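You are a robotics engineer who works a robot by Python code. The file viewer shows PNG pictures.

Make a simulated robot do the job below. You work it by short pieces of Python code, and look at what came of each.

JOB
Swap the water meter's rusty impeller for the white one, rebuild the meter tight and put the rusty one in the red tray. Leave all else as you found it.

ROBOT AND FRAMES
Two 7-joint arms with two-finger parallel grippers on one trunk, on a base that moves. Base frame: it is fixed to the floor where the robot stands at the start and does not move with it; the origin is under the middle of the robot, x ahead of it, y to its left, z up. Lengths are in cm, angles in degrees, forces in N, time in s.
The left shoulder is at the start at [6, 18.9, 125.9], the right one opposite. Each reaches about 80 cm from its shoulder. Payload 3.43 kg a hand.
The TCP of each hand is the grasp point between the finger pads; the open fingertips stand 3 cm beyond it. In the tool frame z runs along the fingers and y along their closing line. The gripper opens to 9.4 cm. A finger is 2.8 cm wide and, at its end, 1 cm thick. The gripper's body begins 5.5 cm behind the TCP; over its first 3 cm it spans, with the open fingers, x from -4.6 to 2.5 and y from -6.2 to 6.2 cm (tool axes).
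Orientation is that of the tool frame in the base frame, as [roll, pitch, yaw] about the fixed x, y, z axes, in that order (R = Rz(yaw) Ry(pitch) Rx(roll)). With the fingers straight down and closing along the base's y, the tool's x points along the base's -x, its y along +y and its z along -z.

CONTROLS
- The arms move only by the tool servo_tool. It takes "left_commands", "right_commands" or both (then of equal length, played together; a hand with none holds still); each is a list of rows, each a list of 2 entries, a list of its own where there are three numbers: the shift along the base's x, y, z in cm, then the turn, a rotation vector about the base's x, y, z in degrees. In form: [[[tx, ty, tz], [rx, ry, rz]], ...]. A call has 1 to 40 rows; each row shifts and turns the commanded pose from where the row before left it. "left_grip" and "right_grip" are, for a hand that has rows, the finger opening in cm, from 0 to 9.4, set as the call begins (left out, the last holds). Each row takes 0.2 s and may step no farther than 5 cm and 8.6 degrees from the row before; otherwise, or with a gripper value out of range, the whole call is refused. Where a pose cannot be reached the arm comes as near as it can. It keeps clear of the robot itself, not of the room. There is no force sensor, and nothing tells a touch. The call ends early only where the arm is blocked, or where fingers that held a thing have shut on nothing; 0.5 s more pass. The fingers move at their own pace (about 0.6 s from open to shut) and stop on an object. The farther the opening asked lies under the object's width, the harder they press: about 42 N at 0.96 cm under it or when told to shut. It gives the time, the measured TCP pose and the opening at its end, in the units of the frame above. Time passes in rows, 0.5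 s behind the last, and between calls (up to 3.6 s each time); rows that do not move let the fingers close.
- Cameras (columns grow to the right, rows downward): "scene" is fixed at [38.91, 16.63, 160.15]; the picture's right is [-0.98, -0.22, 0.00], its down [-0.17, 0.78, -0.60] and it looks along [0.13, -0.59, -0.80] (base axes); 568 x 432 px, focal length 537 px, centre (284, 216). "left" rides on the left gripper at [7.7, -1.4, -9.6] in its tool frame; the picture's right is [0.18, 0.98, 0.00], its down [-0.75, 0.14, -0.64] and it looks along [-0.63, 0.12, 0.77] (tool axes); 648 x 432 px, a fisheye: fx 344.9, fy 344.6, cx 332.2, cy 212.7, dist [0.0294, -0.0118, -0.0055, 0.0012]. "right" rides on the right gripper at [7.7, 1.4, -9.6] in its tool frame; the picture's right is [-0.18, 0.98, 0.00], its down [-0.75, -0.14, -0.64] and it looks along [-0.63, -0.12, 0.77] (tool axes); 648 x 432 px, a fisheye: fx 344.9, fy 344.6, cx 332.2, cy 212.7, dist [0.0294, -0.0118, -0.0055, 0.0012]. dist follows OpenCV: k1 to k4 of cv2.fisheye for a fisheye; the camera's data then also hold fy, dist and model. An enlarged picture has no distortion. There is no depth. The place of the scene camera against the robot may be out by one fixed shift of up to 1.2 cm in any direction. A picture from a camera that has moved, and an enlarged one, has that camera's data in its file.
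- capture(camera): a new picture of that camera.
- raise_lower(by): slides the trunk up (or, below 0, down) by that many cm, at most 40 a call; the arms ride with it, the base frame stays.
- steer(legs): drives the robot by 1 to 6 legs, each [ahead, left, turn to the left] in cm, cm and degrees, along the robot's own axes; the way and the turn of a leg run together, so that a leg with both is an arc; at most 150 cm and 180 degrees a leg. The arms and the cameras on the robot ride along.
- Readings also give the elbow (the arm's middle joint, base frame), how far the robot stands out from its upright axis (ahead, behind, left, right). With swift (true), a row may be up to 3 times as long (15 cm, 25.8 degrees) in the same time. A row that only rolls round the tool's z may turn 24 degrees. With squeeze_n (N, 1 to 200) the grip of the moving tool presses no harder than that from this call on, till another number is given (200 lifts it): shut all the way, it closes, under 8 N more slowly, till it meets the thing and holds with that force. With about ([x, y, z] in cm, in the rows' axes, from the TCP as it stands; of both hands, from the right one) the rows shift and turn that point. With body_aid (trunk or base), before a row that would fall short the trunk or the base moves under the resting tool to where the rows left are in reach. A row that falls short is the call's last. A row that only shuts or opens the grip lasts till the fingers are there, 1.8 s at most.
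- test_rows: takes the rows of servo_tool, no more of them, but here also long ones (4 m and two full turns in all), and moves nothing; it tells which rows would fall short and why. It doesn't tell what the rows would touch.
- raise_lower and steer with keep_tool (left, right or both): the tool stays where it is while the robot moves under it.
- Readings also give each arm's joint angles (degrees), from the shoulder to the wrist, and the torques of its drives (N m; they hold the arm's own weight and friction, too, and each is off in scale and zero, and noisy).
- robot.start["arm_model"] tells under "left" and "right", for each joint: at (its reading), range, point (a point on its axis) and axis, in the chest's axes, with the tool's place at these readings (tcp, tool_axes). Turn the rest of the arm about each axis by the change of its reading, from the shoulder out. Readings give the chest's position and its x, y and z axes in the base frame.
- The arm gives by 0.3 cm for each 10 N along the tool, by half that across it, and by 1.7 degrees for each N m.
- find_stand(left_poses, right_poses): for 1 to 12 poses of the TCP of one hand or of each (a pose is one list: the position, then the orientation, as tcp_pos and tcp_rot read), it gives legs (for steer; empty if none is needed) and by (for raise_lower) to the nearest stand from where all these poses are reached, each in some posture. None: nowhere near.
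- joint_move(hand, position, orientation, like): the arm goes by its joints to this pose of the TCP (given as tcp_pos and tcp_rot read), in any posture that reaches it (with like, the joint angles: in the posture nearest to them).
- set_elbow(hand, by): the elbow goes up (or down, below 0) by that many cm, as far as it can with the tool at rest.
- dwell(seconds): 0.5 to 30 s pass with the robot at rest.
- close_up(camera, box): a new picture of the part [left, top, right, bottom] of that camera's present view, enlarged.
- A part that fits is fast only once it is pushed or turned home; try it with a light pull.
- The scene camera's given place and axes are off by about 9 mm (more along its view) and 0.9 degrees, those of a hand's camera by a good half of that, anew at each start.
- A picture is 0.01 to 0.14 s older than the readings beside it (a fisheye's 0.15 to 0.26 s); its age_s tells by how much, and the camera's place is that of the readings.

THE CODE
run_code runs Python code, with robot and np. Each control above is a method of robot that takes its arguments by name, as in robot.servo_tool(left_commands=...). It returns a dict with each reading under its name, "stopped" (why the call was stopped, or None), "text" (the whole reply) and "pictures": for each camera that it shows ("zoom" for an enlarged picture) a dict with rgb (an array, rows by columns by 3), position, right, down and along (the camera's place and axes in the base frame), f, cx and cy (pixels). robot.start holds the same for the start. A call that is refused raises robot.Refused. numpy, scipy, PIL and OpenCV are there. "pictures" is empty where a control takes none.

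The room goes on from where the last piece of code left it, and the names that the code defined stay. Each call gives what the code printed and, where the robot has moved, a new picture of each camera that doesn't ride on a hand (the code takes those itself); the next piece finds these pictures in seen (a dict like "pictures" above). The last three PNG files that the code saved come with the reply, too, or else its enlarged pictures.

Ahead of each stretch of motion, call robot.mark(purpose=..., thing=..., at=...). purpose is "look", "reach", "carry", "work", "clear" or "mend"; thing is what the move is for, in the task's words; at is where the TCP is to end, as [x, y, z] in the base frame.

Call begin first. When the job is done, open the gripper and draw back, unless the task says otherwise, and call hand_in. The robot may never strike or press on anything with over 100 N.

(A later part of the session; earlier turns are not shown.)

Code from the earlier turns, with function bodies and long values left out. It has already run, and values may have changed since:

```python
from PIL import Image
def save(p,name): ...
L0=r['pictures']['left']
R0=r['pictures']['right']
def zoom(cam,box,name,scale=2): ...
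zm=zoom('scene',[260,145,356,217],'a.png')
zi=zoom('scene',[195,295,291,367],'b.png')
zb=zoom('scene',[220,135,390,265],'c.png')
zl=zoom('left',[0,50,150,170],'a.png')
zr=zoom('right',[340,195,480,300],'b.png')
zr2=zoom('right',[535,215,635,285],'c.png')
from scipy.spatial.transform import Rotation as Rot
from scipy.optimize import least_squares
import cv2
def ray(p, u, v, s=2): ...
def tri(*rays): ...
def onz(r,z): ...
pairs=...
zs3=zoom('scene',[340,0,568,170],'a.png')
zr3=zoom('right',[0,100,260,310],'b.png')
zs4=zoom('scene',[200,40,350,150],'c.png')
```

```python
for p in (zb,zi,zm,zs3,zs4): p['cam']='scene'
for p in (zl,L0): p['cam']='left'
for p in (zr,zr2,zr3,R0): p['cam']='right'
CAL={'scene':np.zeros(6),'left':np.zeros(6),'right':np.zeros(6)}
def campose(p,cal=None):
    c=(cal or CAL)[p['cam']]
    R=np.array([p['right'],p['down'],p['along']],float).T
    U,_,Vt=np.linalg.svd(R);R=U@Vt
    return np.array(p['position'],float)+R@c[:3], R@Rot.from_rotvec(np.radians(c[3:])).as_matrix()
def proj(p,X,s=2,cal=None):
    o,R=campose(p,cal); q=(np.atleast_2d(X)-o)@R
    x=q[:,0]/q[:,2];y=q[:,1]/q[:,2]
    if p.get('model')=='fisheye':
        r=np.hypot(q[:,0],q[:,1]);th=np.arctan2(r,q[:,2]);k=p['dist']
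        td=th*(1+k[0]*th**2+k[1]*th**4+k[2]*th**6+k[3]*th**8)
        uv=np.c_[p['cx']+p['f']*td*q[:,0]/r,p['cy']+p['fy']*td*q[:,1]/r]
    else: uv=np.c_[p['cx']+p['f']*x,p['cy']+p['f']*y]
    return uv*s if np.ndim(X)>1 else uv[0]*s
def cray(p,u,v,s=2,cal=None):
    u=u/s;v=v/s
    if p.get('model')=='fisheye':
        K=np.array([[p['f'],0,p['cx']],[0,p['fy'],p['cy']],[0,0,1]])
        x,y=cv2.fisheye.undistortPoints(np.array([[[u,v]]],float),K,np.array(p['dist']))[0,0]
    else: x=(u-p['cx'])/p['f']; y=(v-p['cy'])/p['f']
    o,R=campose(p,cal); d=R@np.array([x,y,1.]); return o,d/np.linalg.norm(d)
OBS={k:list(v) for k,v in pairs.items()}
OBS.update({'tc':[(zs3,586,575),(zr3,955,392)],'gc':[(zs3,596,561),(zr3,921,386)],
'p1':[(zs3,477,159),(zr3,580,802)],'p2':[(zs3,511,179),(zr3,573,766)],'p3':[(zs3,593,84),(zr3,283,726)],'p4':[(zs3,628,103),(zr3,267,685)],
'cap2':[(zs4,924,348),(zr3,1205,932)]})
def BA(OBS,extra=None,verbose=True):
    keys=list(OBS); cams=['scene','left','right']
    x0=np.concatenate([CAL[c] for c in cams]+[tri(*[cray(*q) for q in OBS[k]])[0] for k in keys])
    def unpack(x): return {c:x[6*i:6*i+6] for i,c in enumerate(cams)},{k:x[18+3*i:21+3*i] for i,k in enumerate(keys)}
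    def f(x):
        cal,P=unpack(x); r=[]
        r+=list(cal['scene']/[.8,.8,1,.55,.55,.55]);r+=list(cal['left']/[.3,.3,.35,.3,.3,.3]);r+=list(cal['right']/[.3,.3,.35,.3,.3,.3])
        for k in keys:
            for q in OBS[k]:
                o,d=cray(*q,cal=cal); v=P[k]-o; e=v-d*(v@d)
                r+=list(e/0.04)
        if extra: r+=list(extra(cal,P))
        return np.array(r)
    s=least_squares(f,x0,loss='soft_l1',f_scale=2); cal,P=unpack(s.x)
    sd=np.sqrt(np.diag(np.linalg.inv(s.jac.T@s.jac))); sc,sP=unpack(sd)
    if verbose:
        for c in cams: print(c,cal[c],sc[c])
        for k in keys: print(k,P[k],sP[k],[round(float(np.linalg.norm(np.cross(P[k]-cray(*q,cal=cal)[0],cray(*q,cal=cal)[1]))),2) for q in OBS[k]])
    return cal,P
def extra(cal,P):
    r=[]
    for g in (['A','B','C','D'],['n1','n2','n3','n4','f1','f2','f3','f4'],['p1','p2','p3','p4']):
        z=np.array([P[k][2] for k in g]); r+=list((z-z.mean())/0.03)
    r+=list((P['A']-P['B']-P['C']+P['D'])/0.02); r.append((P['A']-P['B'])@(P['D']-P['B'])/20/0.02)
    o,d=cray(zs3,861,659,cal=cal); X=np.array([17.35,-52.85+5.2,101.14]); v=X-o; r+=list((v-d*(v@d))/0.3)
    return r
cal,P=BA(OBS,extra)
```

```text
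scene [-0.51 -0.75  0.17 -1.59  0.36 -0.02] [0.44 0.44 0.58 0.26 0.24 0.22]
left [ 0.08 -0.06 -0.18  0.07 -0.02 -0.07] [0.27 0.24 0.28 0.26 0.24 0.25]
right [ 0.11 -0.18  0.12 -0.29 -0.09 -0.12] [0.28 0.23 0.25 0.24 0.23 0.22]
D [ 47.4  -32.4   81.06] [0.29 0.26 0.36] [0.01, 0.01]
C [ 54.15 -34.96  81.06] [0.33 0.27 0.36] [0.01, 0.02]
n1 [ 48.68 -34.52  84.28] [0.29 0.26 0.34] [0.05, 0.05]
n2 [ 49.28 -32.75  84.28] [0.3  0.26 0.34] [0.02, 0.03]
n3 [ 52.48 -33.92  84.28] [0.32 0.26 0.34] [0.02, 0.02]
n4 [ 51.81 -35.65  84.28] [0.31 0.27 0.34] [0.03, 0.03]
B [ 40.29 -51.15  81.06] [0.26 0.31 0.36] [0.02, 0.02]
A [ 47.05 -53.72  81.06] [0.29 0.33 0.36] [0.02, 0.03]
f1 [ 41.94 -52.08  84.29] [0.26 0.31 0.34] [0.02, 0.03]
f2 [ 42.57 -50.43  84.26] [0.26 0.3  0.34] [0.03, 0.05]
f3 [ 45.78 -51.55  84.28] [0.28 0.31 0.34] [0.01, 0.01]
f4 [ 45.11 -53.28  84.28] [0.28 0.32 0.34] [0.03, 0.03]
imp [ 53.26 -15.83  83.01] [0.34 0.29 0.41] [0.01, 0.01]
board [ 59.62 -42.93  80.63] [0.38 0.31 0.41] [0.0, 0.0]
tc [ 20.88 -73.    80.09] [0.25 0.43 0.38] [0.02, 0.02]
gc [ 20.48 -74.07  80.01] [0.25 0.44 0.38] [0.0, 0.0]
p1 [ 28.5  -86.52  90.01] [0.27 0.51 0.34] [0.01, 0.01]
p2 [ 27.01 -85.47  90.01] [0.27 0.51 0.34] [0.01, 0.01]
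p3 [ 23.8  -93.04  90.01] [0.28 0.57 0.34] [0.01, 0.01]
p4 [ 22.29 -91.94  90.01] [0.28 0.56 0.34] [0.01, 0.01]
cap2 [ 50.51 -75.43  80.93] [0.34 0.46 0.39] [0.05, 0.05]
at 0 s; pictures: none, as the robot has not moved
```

```python
CAL=cal
M=np.mean([P[k] for k in 'ABCD'],0); print(M)
def fit_axis_circle(p,pts,c,z0=85,r0=3):
    def f(x): return [np.linalg.norm(onz(cray(p,*q),x[0])[:2]-c[:2])-x[1] for q in pts]
    s=least_squares(f,[z0,r0]); return s.x, np.abs(s.fun).max().round(2)
print('lid top',fit_axis_circle(zm,[(403,362),(606,211),(808,370),(610,521),(733,484),(465,475),(470,252),(750,260)],M))
print('lid bot',fit_axis_circle(zm,[(403,440),(605,578),(790,490),(460,530),(720,552)],M))
print('reg/ring',fit_axis_circle(zm,[(425,515),(605,611),(770,530),(500,585),(700,590)],M))
print('ring top',fit_axis_circle(zm,[(327,465),(873,480),(600,682),(424,630),(790,622),(370,350),(835,365)],M))
print('ring bot',fit_axis_circle(zm,[(333,590),(600,757),(440,717),(820,668),(720,735)],M))
print('body bot',fit_axis_circle(zm,[(600,847),(358,690),(810,710),(720,812),(385,750)],M))
for n,q in dict(t1=(395,298),t2=(677,412),t3=(430,695),t4=(133,555)).items(): print(n,onz(cray(zs4,*q),83.0))
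print('tray bot',onz(cray(zs4,425,760),80),onz(cray(zs4,145,630),80),onz(cray(zs4,675,503),80))
print('cap1',onz(cray(zs4,549,215),81))
S0=robot.start['pictures']['scene'];S0['cam']='scene'
for n,q in dict(b1=(243,193),b2=(65,364),e1=(458,114),e2=(385,228),e3=(250,431),back=(226,20),clip=(45,422)).items(): print(n,onz(cray(S0,*q,s=1),80))
for z in (90,95,100,105): print(z,onz(cray(S0,163,46,s=1),z))
```

```text
[ 47.22 -43.06  81.06]
lid top (array([88.73,  2.93]), np.float64(0.07))
lid bot (array([87.47,  3.01]), np.float64(0.03))
reg/ring (array([86.45,  2.81]), np.float64(0.01))
ring top (array([86.39,  4.07]), np.float64(0.05))
ring bot (array([84.54,  4.08]), np.float64(0.02))
body bot (array([81.58,  3.59]), np.float64(0.03))
t1 [ 65.33 -71.91  83.  ]
t2 [ 56.5  -69.02  83.  ]
t3 [ 60.58 -56.94  83.  ]
t4 [ 69.68 -60.27  83.  ]
tray bot [ 60.94 -57.39  80.  ] [ 69.69 -60.46  80.  ] [ 56.43 -68.6   80.  ]
cap1 [ 62.44 -78.78  81.  ]
b1 [ 59.95 -43.15  80.  ]
b2 [78.1  -5.22 80.  ]
e1 [ 20.8  -73.57  80.  ]
e2 [ 32.84 -40.98  80.  ]
e3 [47.98 -1.79 80.  ]
back [ 77.86 -94.47  80.  ]
clip [77.12  3.33 80.  ]
90 [ 83.36 -69.33  90.  ]
95 [ 80.25 -63.27  95.  ]
100 [ 77.14 -57.21 100.  ]
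105 [ 74.04 -51.15 105.  ]
at 0 s; pictures: none, as the robot has not moved
```

```python
th=np.radians(40)
def R2(a): return np.array([[np.cos(a),-np.sin(a)],[np.sin(a),np.cos(a)]])
base=np.array([19.5,-37])-R2(th)@np.array([6.08,-19.3]); d=base-np.array([-0.02,0.44])
v=R2(-th/2)@d/np.sinc(th/2/np.pi); hand=base+R2(th)@np.array([17.37,-53.3])
print(base,v,hand)
robot.mark(purpose='reach',thing='water meter',at=[float(hand[0]),float(hand[1]),104.1])
r=robot.steer(legs=[[float(v[0]),float(v[1]),40]]); print(r['text']); last=r
def cap(cam,name=None):
    p=robot.capture(camera=cam)['pictures'][cam]; p['cam']=cam
    if name: Image.fromarray(np.asarray(p['rgb']).astype(np.uint8)).resize((p['rgb'].shape[1]*2,p['rgb'].shape[0]*2),Image.LANCZOS).save(name)
    return p
R1=cap('right','a.png')
```

```text
[  2.44 -26.12] [ -6.92 -26.33] [ 50.   -55.79]
time_s: 2.7
left_tcp_pos: [34.94, -1.12, 100.53]
left_tcp_rot: [179.8, -0.1, -139.9]
left_width: 9.39
left_joint angles: [-29.7, 37.1, 23.0, 92.5, 0.0, 27.5, 29.7]
left_joint torques: [0.4, -13.5, -9.07, -2.62, 0.04, -0.06, -0.08]
left_elbow: [19.48, -3.98, 143.34]
right_tcp_pos: [49.91, -55.81, 103.93]
right_tcp_rot: [179.8, -0.1, -139.8]
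right_width: 9.4
right_joint angles: [71.6, 27.3, 20.9, 107.6, -0.1, 24.3, -71.5]
right_joint torques: [-1.32, -12.03, -7.7, -3.0, -0.02, -0.37, -0.15]
right_elbow: [37.5, -48.59, 147.85]
trunk travel left (down, up): [-83.1, 15.9]
robot x, y, heading: [2.39, -26.53, 40.1]
stands out: [46.8, 23.3, 27.5, 59.2]
chest position: [2.6, -26.88, 125.87]
chest axes: [[0.764, 0.6452, -0.001], [-0.6452, 0.764, 0.0025], [0.0024, -0.0012, 1.0]]
at 3 s; pictures: scene, a.png
```

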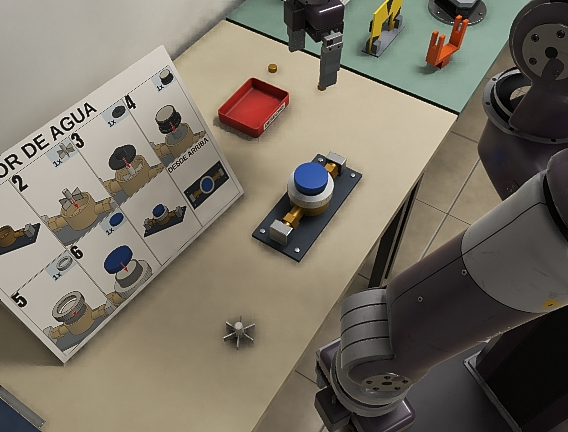

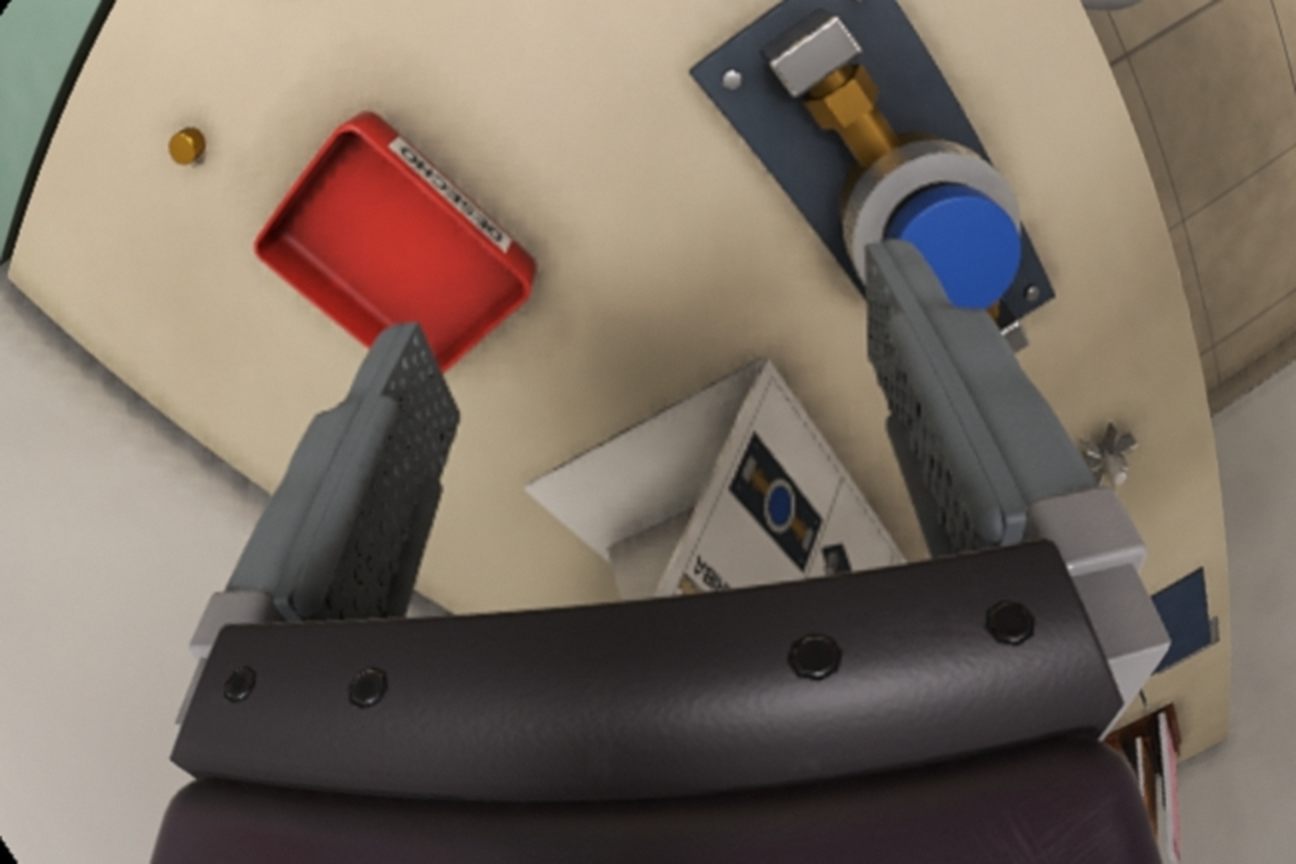

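```python
def zoom(cam,box,name=None,scale=2):
    r=robot.close_up(camera=cam,box=[int(b) for b in box]); p=r['pictures']['zoom']; p['cam']=cam
    if name:
        im=Image.fromarray(np.asarray(p['rgb']).astype(np.uint8))
        if scale!=1: im=im.resize((im.width*scale,im.height*scale),Image.LANCZOS)
        im.save(name)
    return p
z1=zoom('right',[340,0,540,200],'a.png')
z1s=zoom('scene',[260,0,388,96],'b.png')
z1i=zoom('right',[525,200,585,260],'c.png')
for k in ['A','B','D','f1','f2','f3','f4','board','n2']: print(k,proj(z1,P[k]))
print(proj(z1i,P['imp']))
```

```text
A [148.55 434.52]
B [524.71 103.98]
D [962.48 996.74]
f1 [456.42 202.59]
f2 [513.06 312.09]
f3 [323.07 476.13]
f4 [259.74 372.66]
board [ 231.73 1193.48]
n2 [ 947.14 1135.1 ]
[708.13 756.98]
at 3 s; pictures: a.png, b.png, c.png
```

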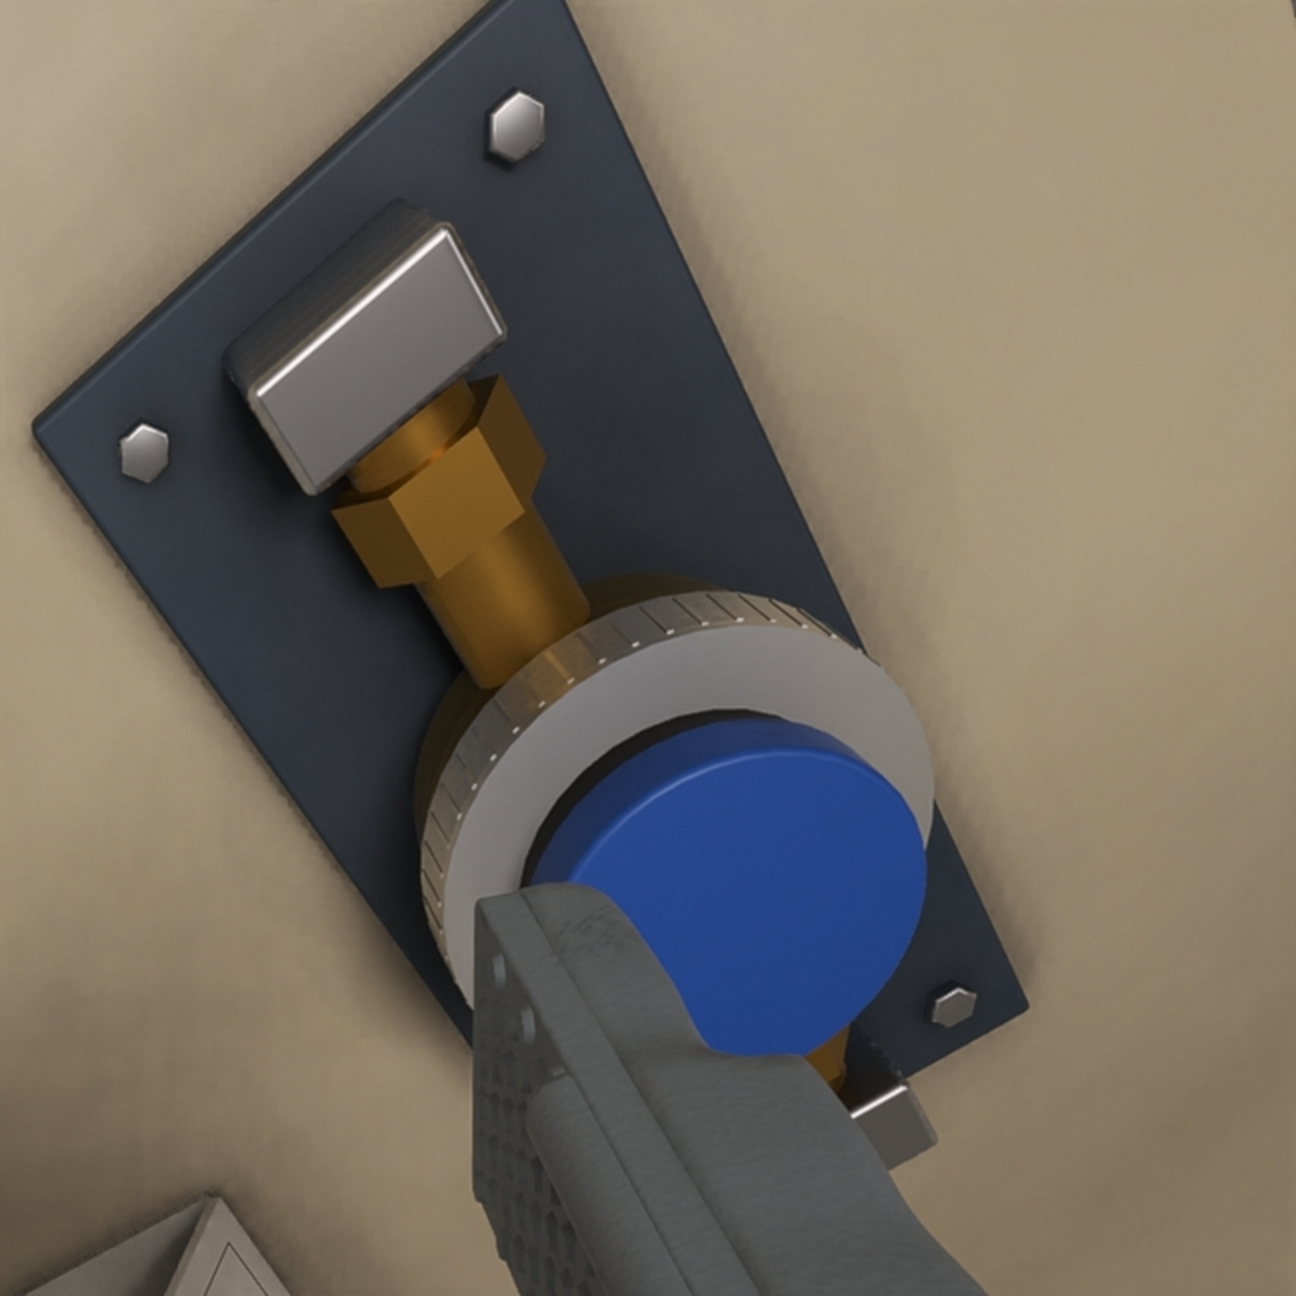

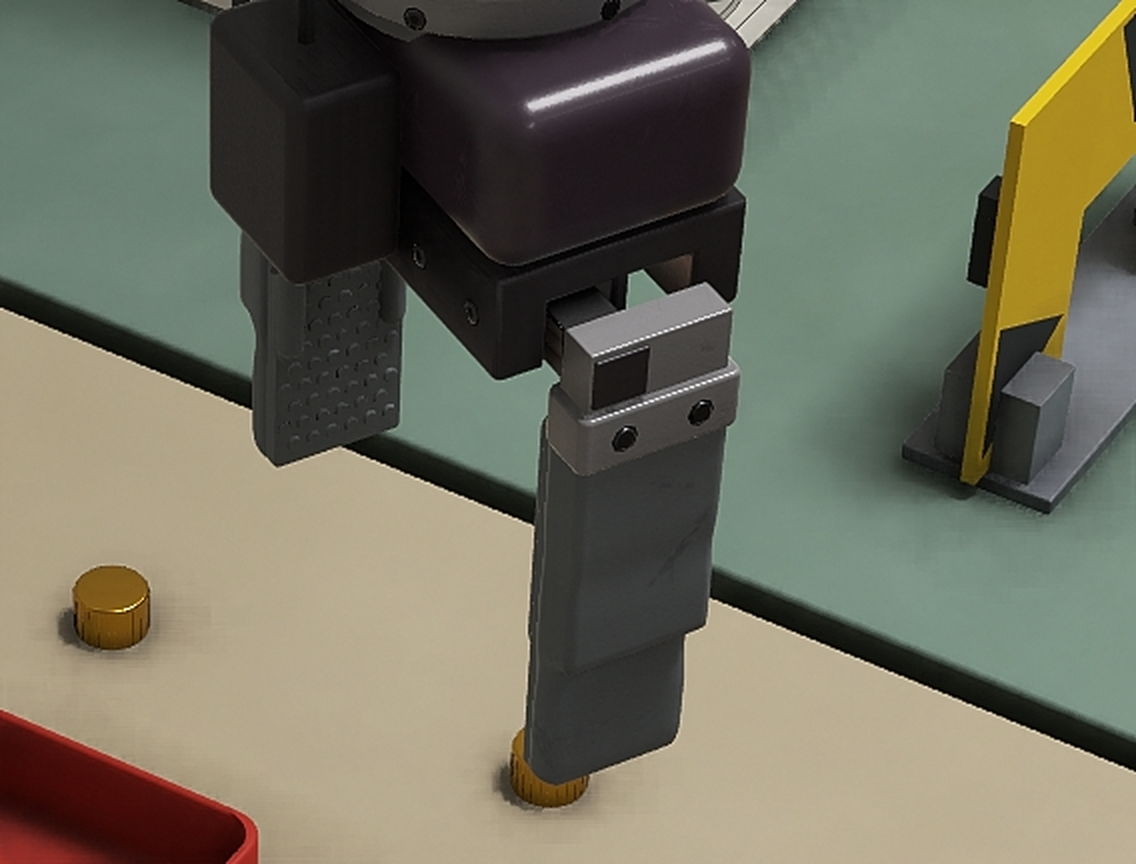

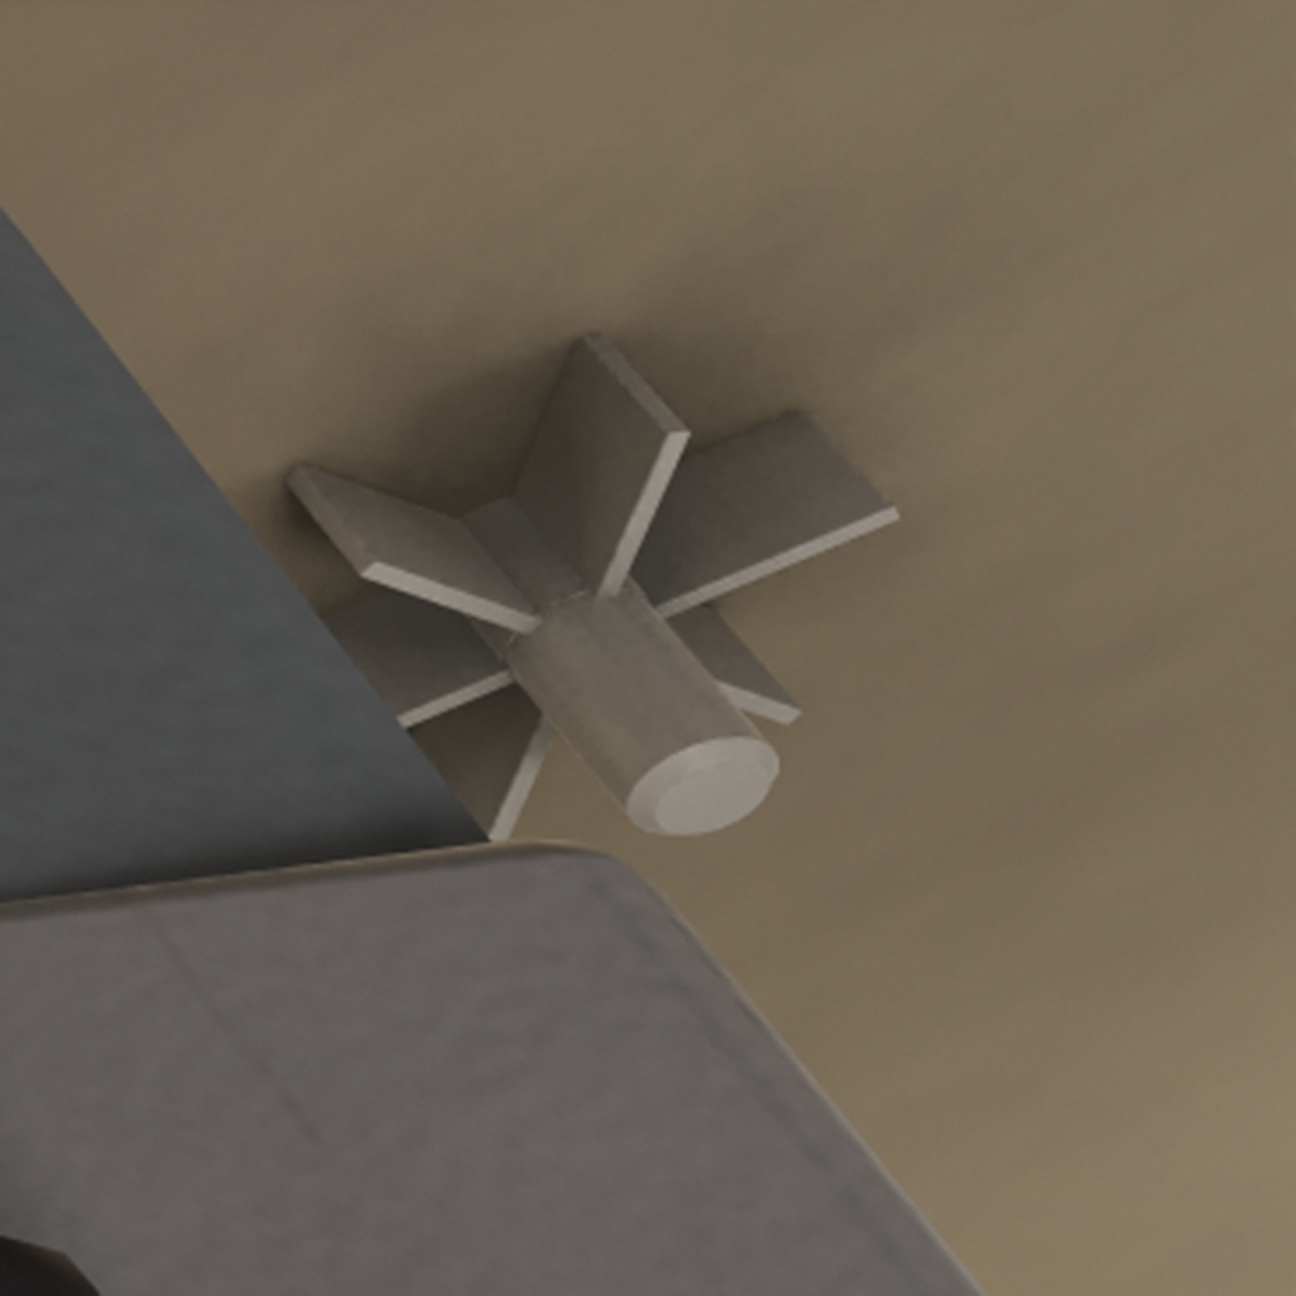

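```python
zf1=zoom('right',[160,145,260,245],'a.png')
zf2=zoom('right',[400,105,500,205],'b.png')
zf3=zoom('right',[180,40,480,340],'c.png')
def toolT(r,h='right'): return np.array(r[h+'_tcp_pos'],float),Rot.from_euler('xyz',r[h+'_tcp_rot'],degrees=True).as_matrix()
T1=toolT(last)
for sx in (1.25,-1.25):
    print(sx,proj(zf1,T1[0]+T1[1]@[sx,-4.7,3]),proj(zf2,T1[0]+T1[1]@[sx,4.7,3]),proj(z1s,T1[0]+T1[1]@[sx,-4.7,3]))
o,R=campose(zf1,{'right':np.zeros(6)}); print(T1[1].T@(o-T1[0]), (T1[1].T@R).round(4).tolist())
```

```text
1.25 [813.83 203.49] [476.9  276.44] [406.12 453.7 ]
-1.25 [1052.05  719.06] [462.92 863.07] [293.71 491.93]
[ 7.62  1.39 -9.88] [[-0.1846, -0.7545, -0.6298], [0.9828, -0.1414, -0.1187], [0.0005, -0.6409, 0.7676]]
at 3 s; pictures: a.png, b.png, c.png
```

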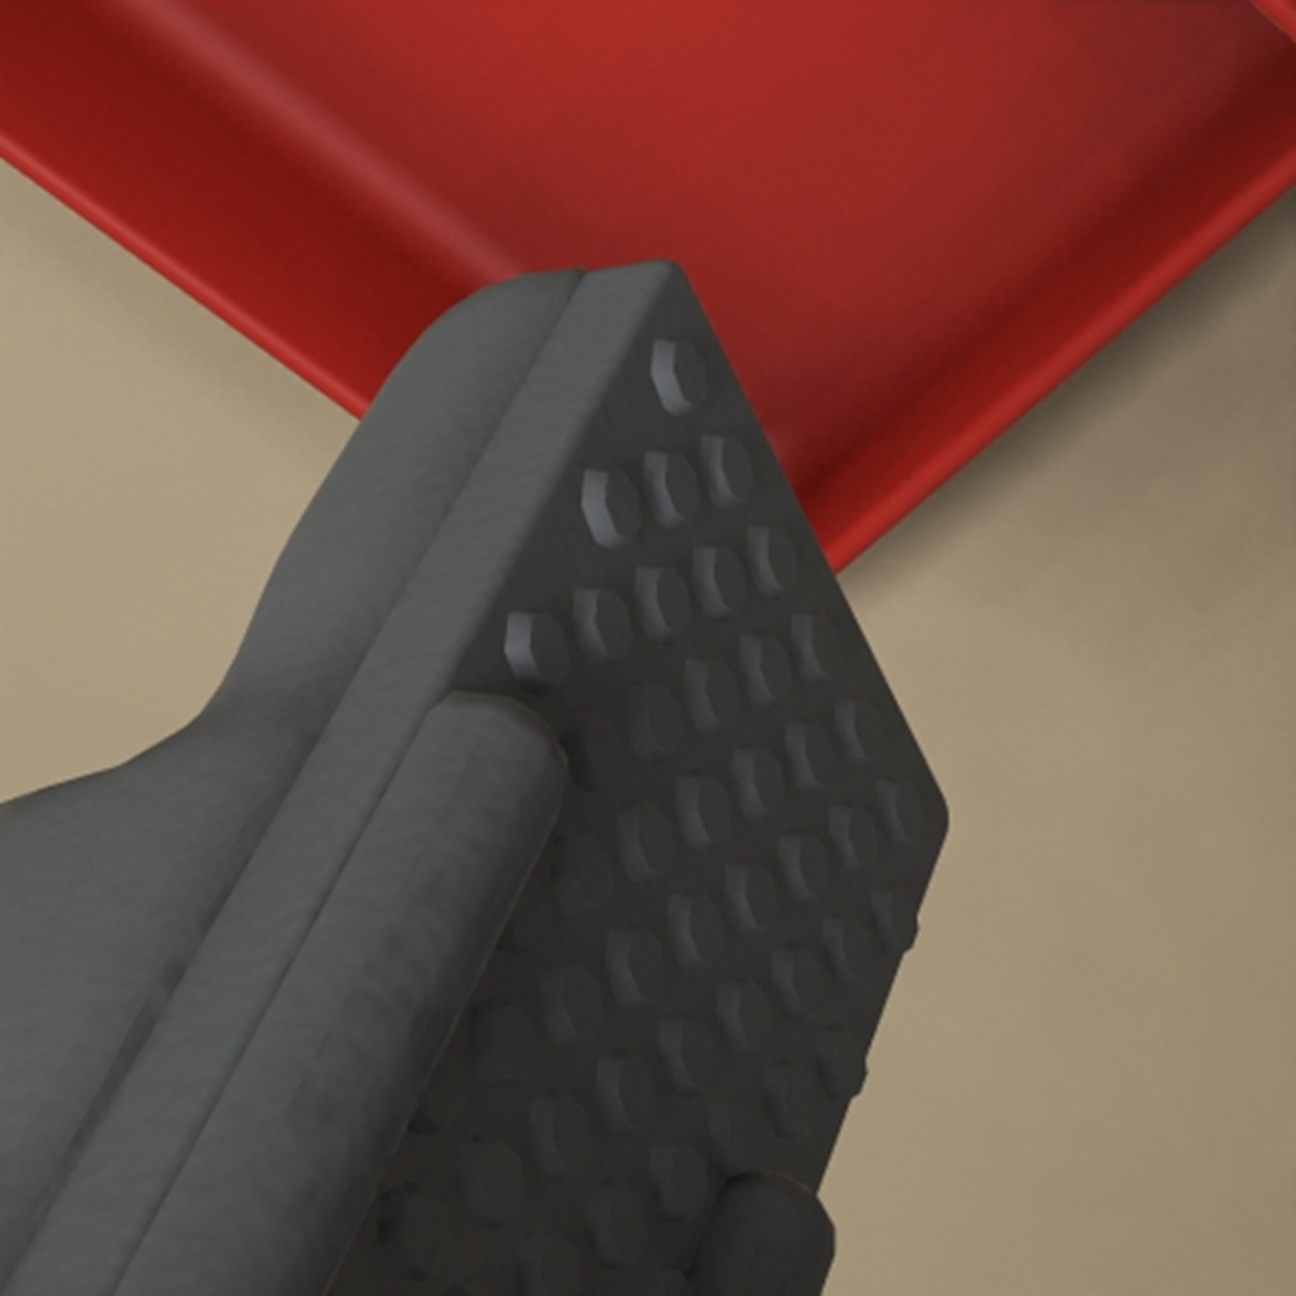

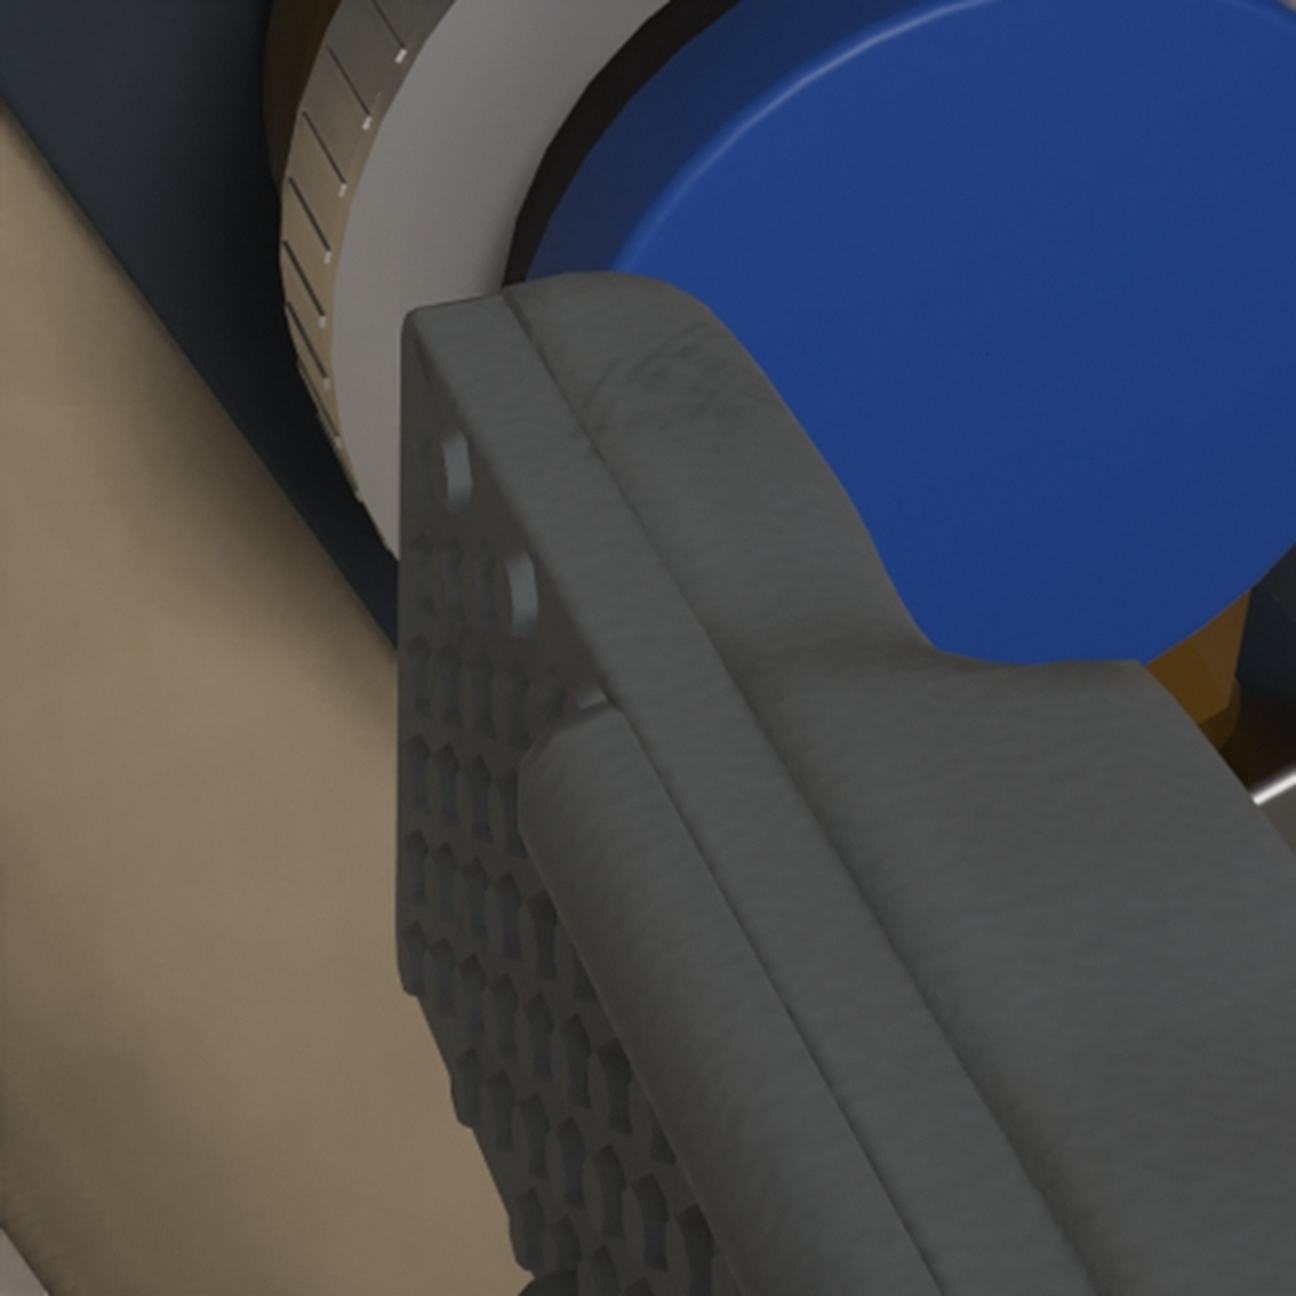

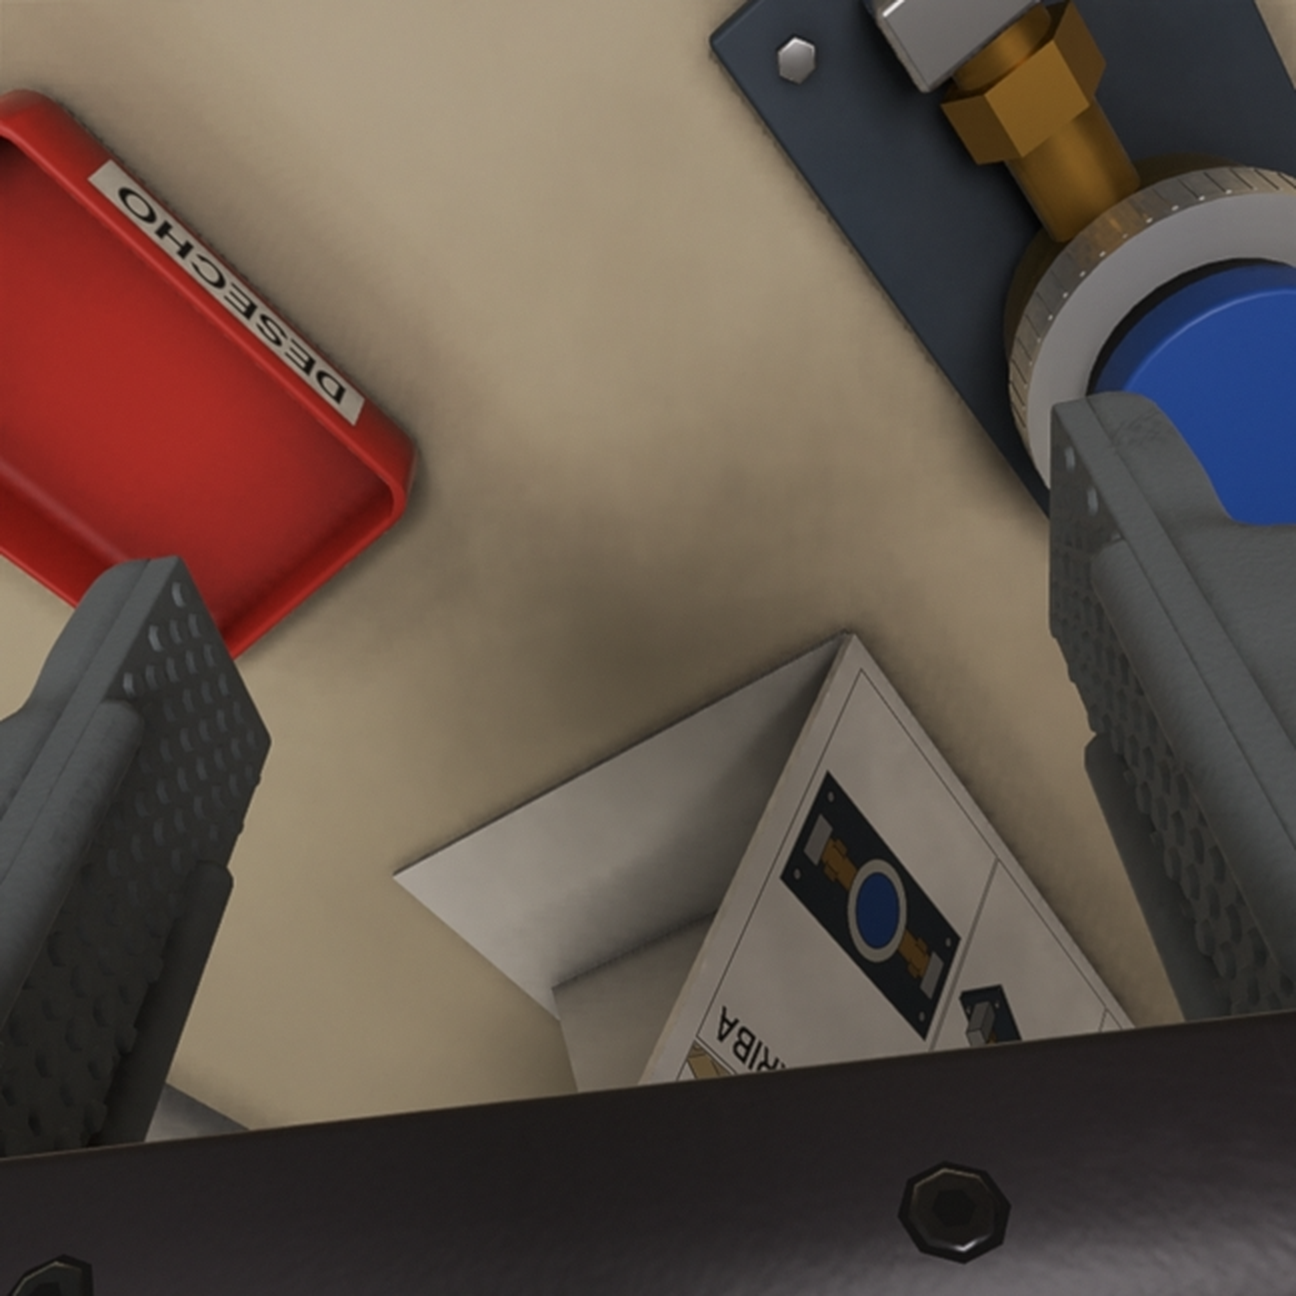

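```python
tC=np.array([7.66,1.41,-9.62]); 
RC=np.array([[-0.1846,-0.7545,-0.6298],[0.9828,-0.1414,-0.1187],[0.0,-0.6409,0.7676]]); U,_,Vt=np.linalg.svd(RC); RC=U@Vt
def intool(p):
    q=dict(p); q['position']=tC; q['right'],q['down'],q['along']=RC.T; return q
for p in (zr,zr2,zr3,R0): p['st']=0
for p in (z1,z1i,zf1,zf2,zf3,R1): p['st']=1
for k,q in dict(A=(145,453),B=(518,126),D=(954,1007),f1=(446,228),f2=(505,333),f3=(314,493),f4=(254,394),board=(219,1199),n2=(936,1140)).items(): OBS[k].append((z1,*q))
OBS['imp'].append((z1i,711,795))
OBS['lab1']=[(zs4,481,659),(zf3,354,425)]; OBS['lab2']=[(zs4,642,485),(zf3,88,179)]
FT=[(zf1,677,258,1,-1),(zf1,953,815,-1,-1),(zf2,402,310,1,1),(zf2,396,965,-1,1)]
def BA2(OBS,verbose=True):
    keys=list(OBS); cams=['scene','left','right']
    sts=sorted({q[0]['st'] for v in OBS.values() for q in v if 'st' in q[0]})
    n0=21+6*len(sts)
    x0=np.concatenate([CAL[c] for c in cams]+[[1.4,4.75,3.0],np.zeros(6*len(sts))]+[tri(*[cray(*q) for q in OBS[k]])[0] for k in keys])
    Z={c:np.zeros(6) for c in cams}
    pre=[]
    for i,k in enumerate(keys):
        for q in OBS[k]:
            o,R=campose(q[0],Z); d=R.T@cray(*q,cal=Z)[1]; pre.append((i,q[0]['cam'],q[0].get('st'),o,R,d))
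    def unpack(x): return {c:x[6*i:6*i+6] for i,c in enumerate(cams)},x[18:21],{s:x[21+6*i:27+6*i] for i,s in enumerate(sts)},{k:x[n0+3*i:n0+3+3*i] for i,k in enumerate(keys)}
    def f(x,show=False):
        cal,F,N,P=unpack(x); r=[]
        r+=list(cal['scene']/[.8,.8,1,.8,.8,.8]);r+=list(cal['left']/[.3,.3,.4,.4,.4,.4]);r+=list(cal['right']/[.3,.3,.4,.4,.4,.4])
        r+=list((F-[1.4,4.75,3.0])/[.05,.04,.08])
        for s in sts: r+=list(N[s]/[.1,.1,.1,.1,.1,.1])
        Rc={c:Rot.from_rotvec(np.radians(cal[c][3:])).as_matrix() for c in cams}
        Rn={s:Rot.from_rotvec(np.radians(N[s][3:])).as_matrix() for s in sts}
        E={}
        for i,c,s,o,R,d in pre:
            oo=o+R@cal[c][:3]; dd=R@Rc[c]@d
            if s is not None: oo=oo+N[s][:3]; dd=Rn[s]@dd
            v=P[keys[i]]-oo; e=v-dd*(v@dd); r+=list(e/(0.015 if keys[i] in 'ABCD' or keys[i][0]=='h' else 0.04)); E.setdefault(keys[i],[]).append(round(float(np.linalg.norm(e)),2))
        for p,u,v_,sx,sy in FT:
            o,d=cray(intool(p),u,v_,cal=cal); v=F*[sx,sy,1]-o; r+=list((v-d*(v@d))/0.015)
            if show: print('ft',v-d*(v@d))
        for u,v_,sx in ((277,467,-1),(400,427,1)):
            o,d=cray(z1s,u,v_,cal=cal); v=T1[0]+[0,0,.1]+T1[1]@(F*[sx,-1,1])-o; r+=list((v-d*(v@d))/0.15)
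            if show: print('fs',v-d*(v@d))
        for g in (['A','B','C','D'],['n1','n2','n3','n4','f1','f2','f3','f4'],['p1','p2','p3','p4']):
            z=np.array([P[k][2] for k in g]); r+=list((z-z.mean())/0.02)
        r+=list((P['A']-P['B']-P['C']+P['D'])/0.01); r.append((P['A']-P['B'])@(P['D']-P['B'])/20/0.01)
        return E if show else np.array(r)
    s=least_squares(f,x0,loss='soft_l1',f_scale=2); cal,F,N,P=unpack(s.x)
    sd=np.sqrt(np.diag(np.linalg.inv(s.jac.T@s.jac))); sc,sF,_,sP=unpack(sd)
    if verbose:
        E=f(s.x,True)
        for c in cams: print(c,cal[c],sc[c])
        print('F',F,sF,N)
        for k in keys: print(k,P[k],sP[k],E[k])
    return cal,F,N,P
CAL,F,N,P=BA2(OBS); M=np.mean([P[k] for k in 'ABCD'],0); print(M)
o,R=campose(intool(z1)); print(o)
```

```text
ft [ 0.01 -0.    0.01]
ft [-0.02  0.   -0.01]
ft [-0.01 -0.   -0.01]
ft [0.02 0.   0.01]
fs [-0.08  0.04 -0.07]
fs [-0.1   0.01 -0.04]
scene [-0.19 -0.72  0.38 -1.71  0.23  0.03] [0.24 0.29 0.33 0.17 0.14 0.13]
left [ 0.11 -0.11 -0.28  0.    0.14  0.06] [0.21 0.19 0.22 0.25 0.22 0.23]
right [ 0.41 -0.25  0.11 -0.17  0.09  0.  ] [0.04 0.06 0.11 0.15 0.13 0.08]
F [1.38 4.74 2.99] [0.01 0.03 0.08] {0: array([ 0.  , -0.05,  0.  ,  0.05, -0.05,  0.01]), 1: array([-0.06,  0.08, -0.06, -0.02,  0.04, -0.04])}
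D [ 47.25 -32.12  81.13] [0.11 0.1  0.16] [0.01, 0.01, 0.0]
C [ 53.97 -34.68  81.13] [0.11 0.1  0.16] [0.02, 0.02]
n1 [ 48.52 -34.27  84.31] [0.11 0.11 0.15] [0.05, 0.05]
n2 [ 49.11 -32.54  84.31] [0.11 0.11 0.15] [0.05, 0.04, 0.05]
n3 [ 52.31 -33.68  84.31] [0.11 0.11 0.15] [0.02, 0.03]
n4 [ 51.64 -35.4   84.31] [0.11 0.11 0.15] [0.03, 0.04]
B [ 40.18 -50.73  81.14] [0.09 0.08 0.15] [0.01, 0.0, 0.0]
A [ 46.9  -53.29  81.14] [0.09 0.08 0.16] [0.01, 0.01, 0.0]
f1 [ 41.85 -51.68  84.32] [0.09 0.08 0.15] [0.05, 0.03, 0.03]
f2 [ 42.46 -50.03  84.31] [0.09 0.08 0.15] [0.03, 0.05, 0.01]
f3 [ 45.65 -51.17  84.31] [0.09 0.09 0.15] [0.0, 0.03, 0.03]
f4 [ 44.98 -52.87  84.32] [0.09 0.08 0.15] [0.03, 0.03, 0.01]
imp [ 53.03 -15.56  83.29] [0.14 0.15 0.17] [0.01, 0.04, 0.03]
board [ 59.48 -42.76  80.54] [0.13 0.1  0.17] [0.03, 0.04, 0.02]
tc [ 20.87 -72.56  79.99] [0.11 0.15 0.19] [0.03, 0.03]
gc [ 20.47 -73.63  79.9 ] [0.11 0.15 0.19] [0.01, 0.01]
p1 [ 28.46 -86.06  89.85] [0.11 0.17 0.16] [0.01, 0.02]
p2 [ 26.97 -85.01  89.85] [0.11 0.17 0.16] [0.01, 0.01]
p3 [ 23.77 -92.53  89.84] [0.12 0.2  0.16] [0.02, 0.02]
p4 [ 22.27 -91.43  89.85] [0.12 0.2  0.16] [0.0, 0.0]
cap2 [ 50.36 -74.93  80.89] [0.11 0.14 0.18] [0.08, 0.08]
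lab1 [ 59.57 -58.82  82.28] [0.12 0.11 0.17] [0.01, 0.01]
lab2 [ 56.85 -66.34  82.22] [0.12 0.13 0.19] [0.02, 0.02]
[ 47.07 -42.71  81.13]
[ 7.7   1.83 -9.37]
at 3 s; pictures: none, as the robot has not moved
```

```python
from scipy.interpolate import PchipInterpolator
def Rdown(psi): return Rot.from_euler('xyz',[180,0,180+psi],degrees=True)
CMD={'p':np.array([49.91,-55.81,104.05]),'psi':40.2}
TILT=(Rdown(40.2)*Rot.from_euler('xyz',[179.8,-0.1,-139.8],degrees=True).inv()).as_rotvec(degrees=True)
LOG=[]; ST=[1]
def report(r):
    global last; last=r; ST[0]+=1
    LOG.append((CMD['p'].copy(),CMD['psi'],{k:v for k,v in r.items() if k!='pictures'}))
    yaw=(r['right_tcp_rot'][2]-180-CMD['psi']+180)%360-180
    print(f"t={r['time_s']} cmd={CMD['p']} psi={CMD['psi']:.1f} err={np.array(r['right_tcp_pos'])-CMD['p']} rot={r['right_tcp_rot']} dyaw={yaw:.1f} w={r['right_width']} stop={r['stopped']}\n   q={r['right_joint angles']} tau={r['right_joint torques']} trunk={r['trunk travel left (down, up)'][1]}")
def send(rows,grip=None,**kw):
    a=dict(right_commands=[[[float(x) for x in t],[float(x) for x in w]] for t,w in rows],**kw)
    if grip is not None: a['right_grip']=float(grip)
    r=robot.servo_tool(**a)
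    CMD['p']=CMD['p']+np.sum([t for t,w in rows],0); CMD['psi']+=float(np.sum([w[2] for t,w in rows]))
    report(r); return r
def path_rows(wps,psi=None,vmax=3.0,blend=2.5,turn=(0,1),nmin=2,tilt=None):
    # polyline with rounded corners, eased in and out
    pts=[CMD['p']]+[np.array(w,float) for w in wps]; dense=[pts[0]]
    for i in range(1,len(pts)-1):
        a,b,c=pts[i-1:i+2]; la,lc=np.linalg.norm(a-b),np.linalg.norm(c-b); d=min(blend,la/2 if i>1 else la,lc/2 if i<len(pts)-2 else lc)
        p0=b+(a-b)/la*d; p2=b+(c-b)/lc*d
        for s in np.linspace(0,1,12): dense.append((1-s)**2*p0+2*s*(1-s)*b+s*s*p2)
    dense.append(pts[-1]); dense=np.array(dense)
    L=np.r_[0,np.cumsum(np.linalg.norm(np.diff(dense,axis=0),axis=1)+1e-9)]
    dpsi=0 if psi is None else psi-CMD['psi']
    for n in range(nmin,41):
        t=(np.arange(n)+.5)/n; w=np.minimum(1,np.minimum(t,1-t)*n/2.0); s=np.r_[0,np.cumsum(w)]/w.sum()
        X=np.c_[[np.interp(s*L[-1],L,dense[:,k]) for k in range(3)]].T
        A=dpsi*np.clip((s-turn[0])/(turn[1]-turn[0]),0,1)
        if np.linalg.norm(np.diff(X,axis=0),axis=1).max()<=vmax and np.abs(np.diff(A)).max()<=8.5: break
    else: raise ValueError('too long')
    tl=np.zeros(3) if tilt is None else np.array(tilt)/n
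    return [(X[i+1]-X[i],np.array([tl[0],tl[1],A[i+1]-A[i]])) for i in range(n)]
def go(wps,psi=None,grip=None,hold=0,kw={},**k):
    return send(path_rows(wps,psi,**k)+[(np.zeros(3),np.zeros(3))]*hold,grip,**kw)
def grip(w,n=None,rows=1):
    return send([(np.zeros(3),np.zeros(3))]*rows,w,**({} if n is None else {'squeeze_n':n}))
def mark(purpose,thing,at): robot.mark(purpose=purpose,thing=thing,at=[round(float(x),2) for x in at])
def hz(box,name=None,scale=2):
    p=zoom('right',box,name,scale); p['st']=ST[0]; p['cmd']=(CMD['p'].copy(),CMD['psi']); return p
tgt=[M[0],M[1],94.0]
rows=path_rows([[M[0],M[1],98],tgt],0,tilt=TILT)
print(robot.test_rows(right_commands=[[t.tolist(),w.tolist()] for t,w in rows])['text'])
mark('reach',"water meter's blue lid",[M[0],M[1],90.7])
r=send(rows,7.6); print(list(r['pictures']))
z2=hz([130,0,530,400],'a.png')
z2s=zoom('scene',[260,135,356,207],'b.png')
print(z2['position']-Rdown(0).apply(tC)-CMD['p'])
```

```text
every row is in reach
t=5.7 cmd=[ 47.07 -42.71  94.  ] psi=0.0 err=[-0.32  0.04  0.17] rot=[-180.0, -0.2, -179.9] dyaw=0.1 w=7.59 stop=None
   q=[51.3, 33.0, 35.3, 112.0, 4.6, -0.2, -15.8] tau=[-0.76, -11.1, -6.89, -1.04, -0.05, -0.24, -0.13] trunk=15.9
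[]
[-0.13  0.06  0.25]
at 6 s; pictures: scene, a.png, b.png
```

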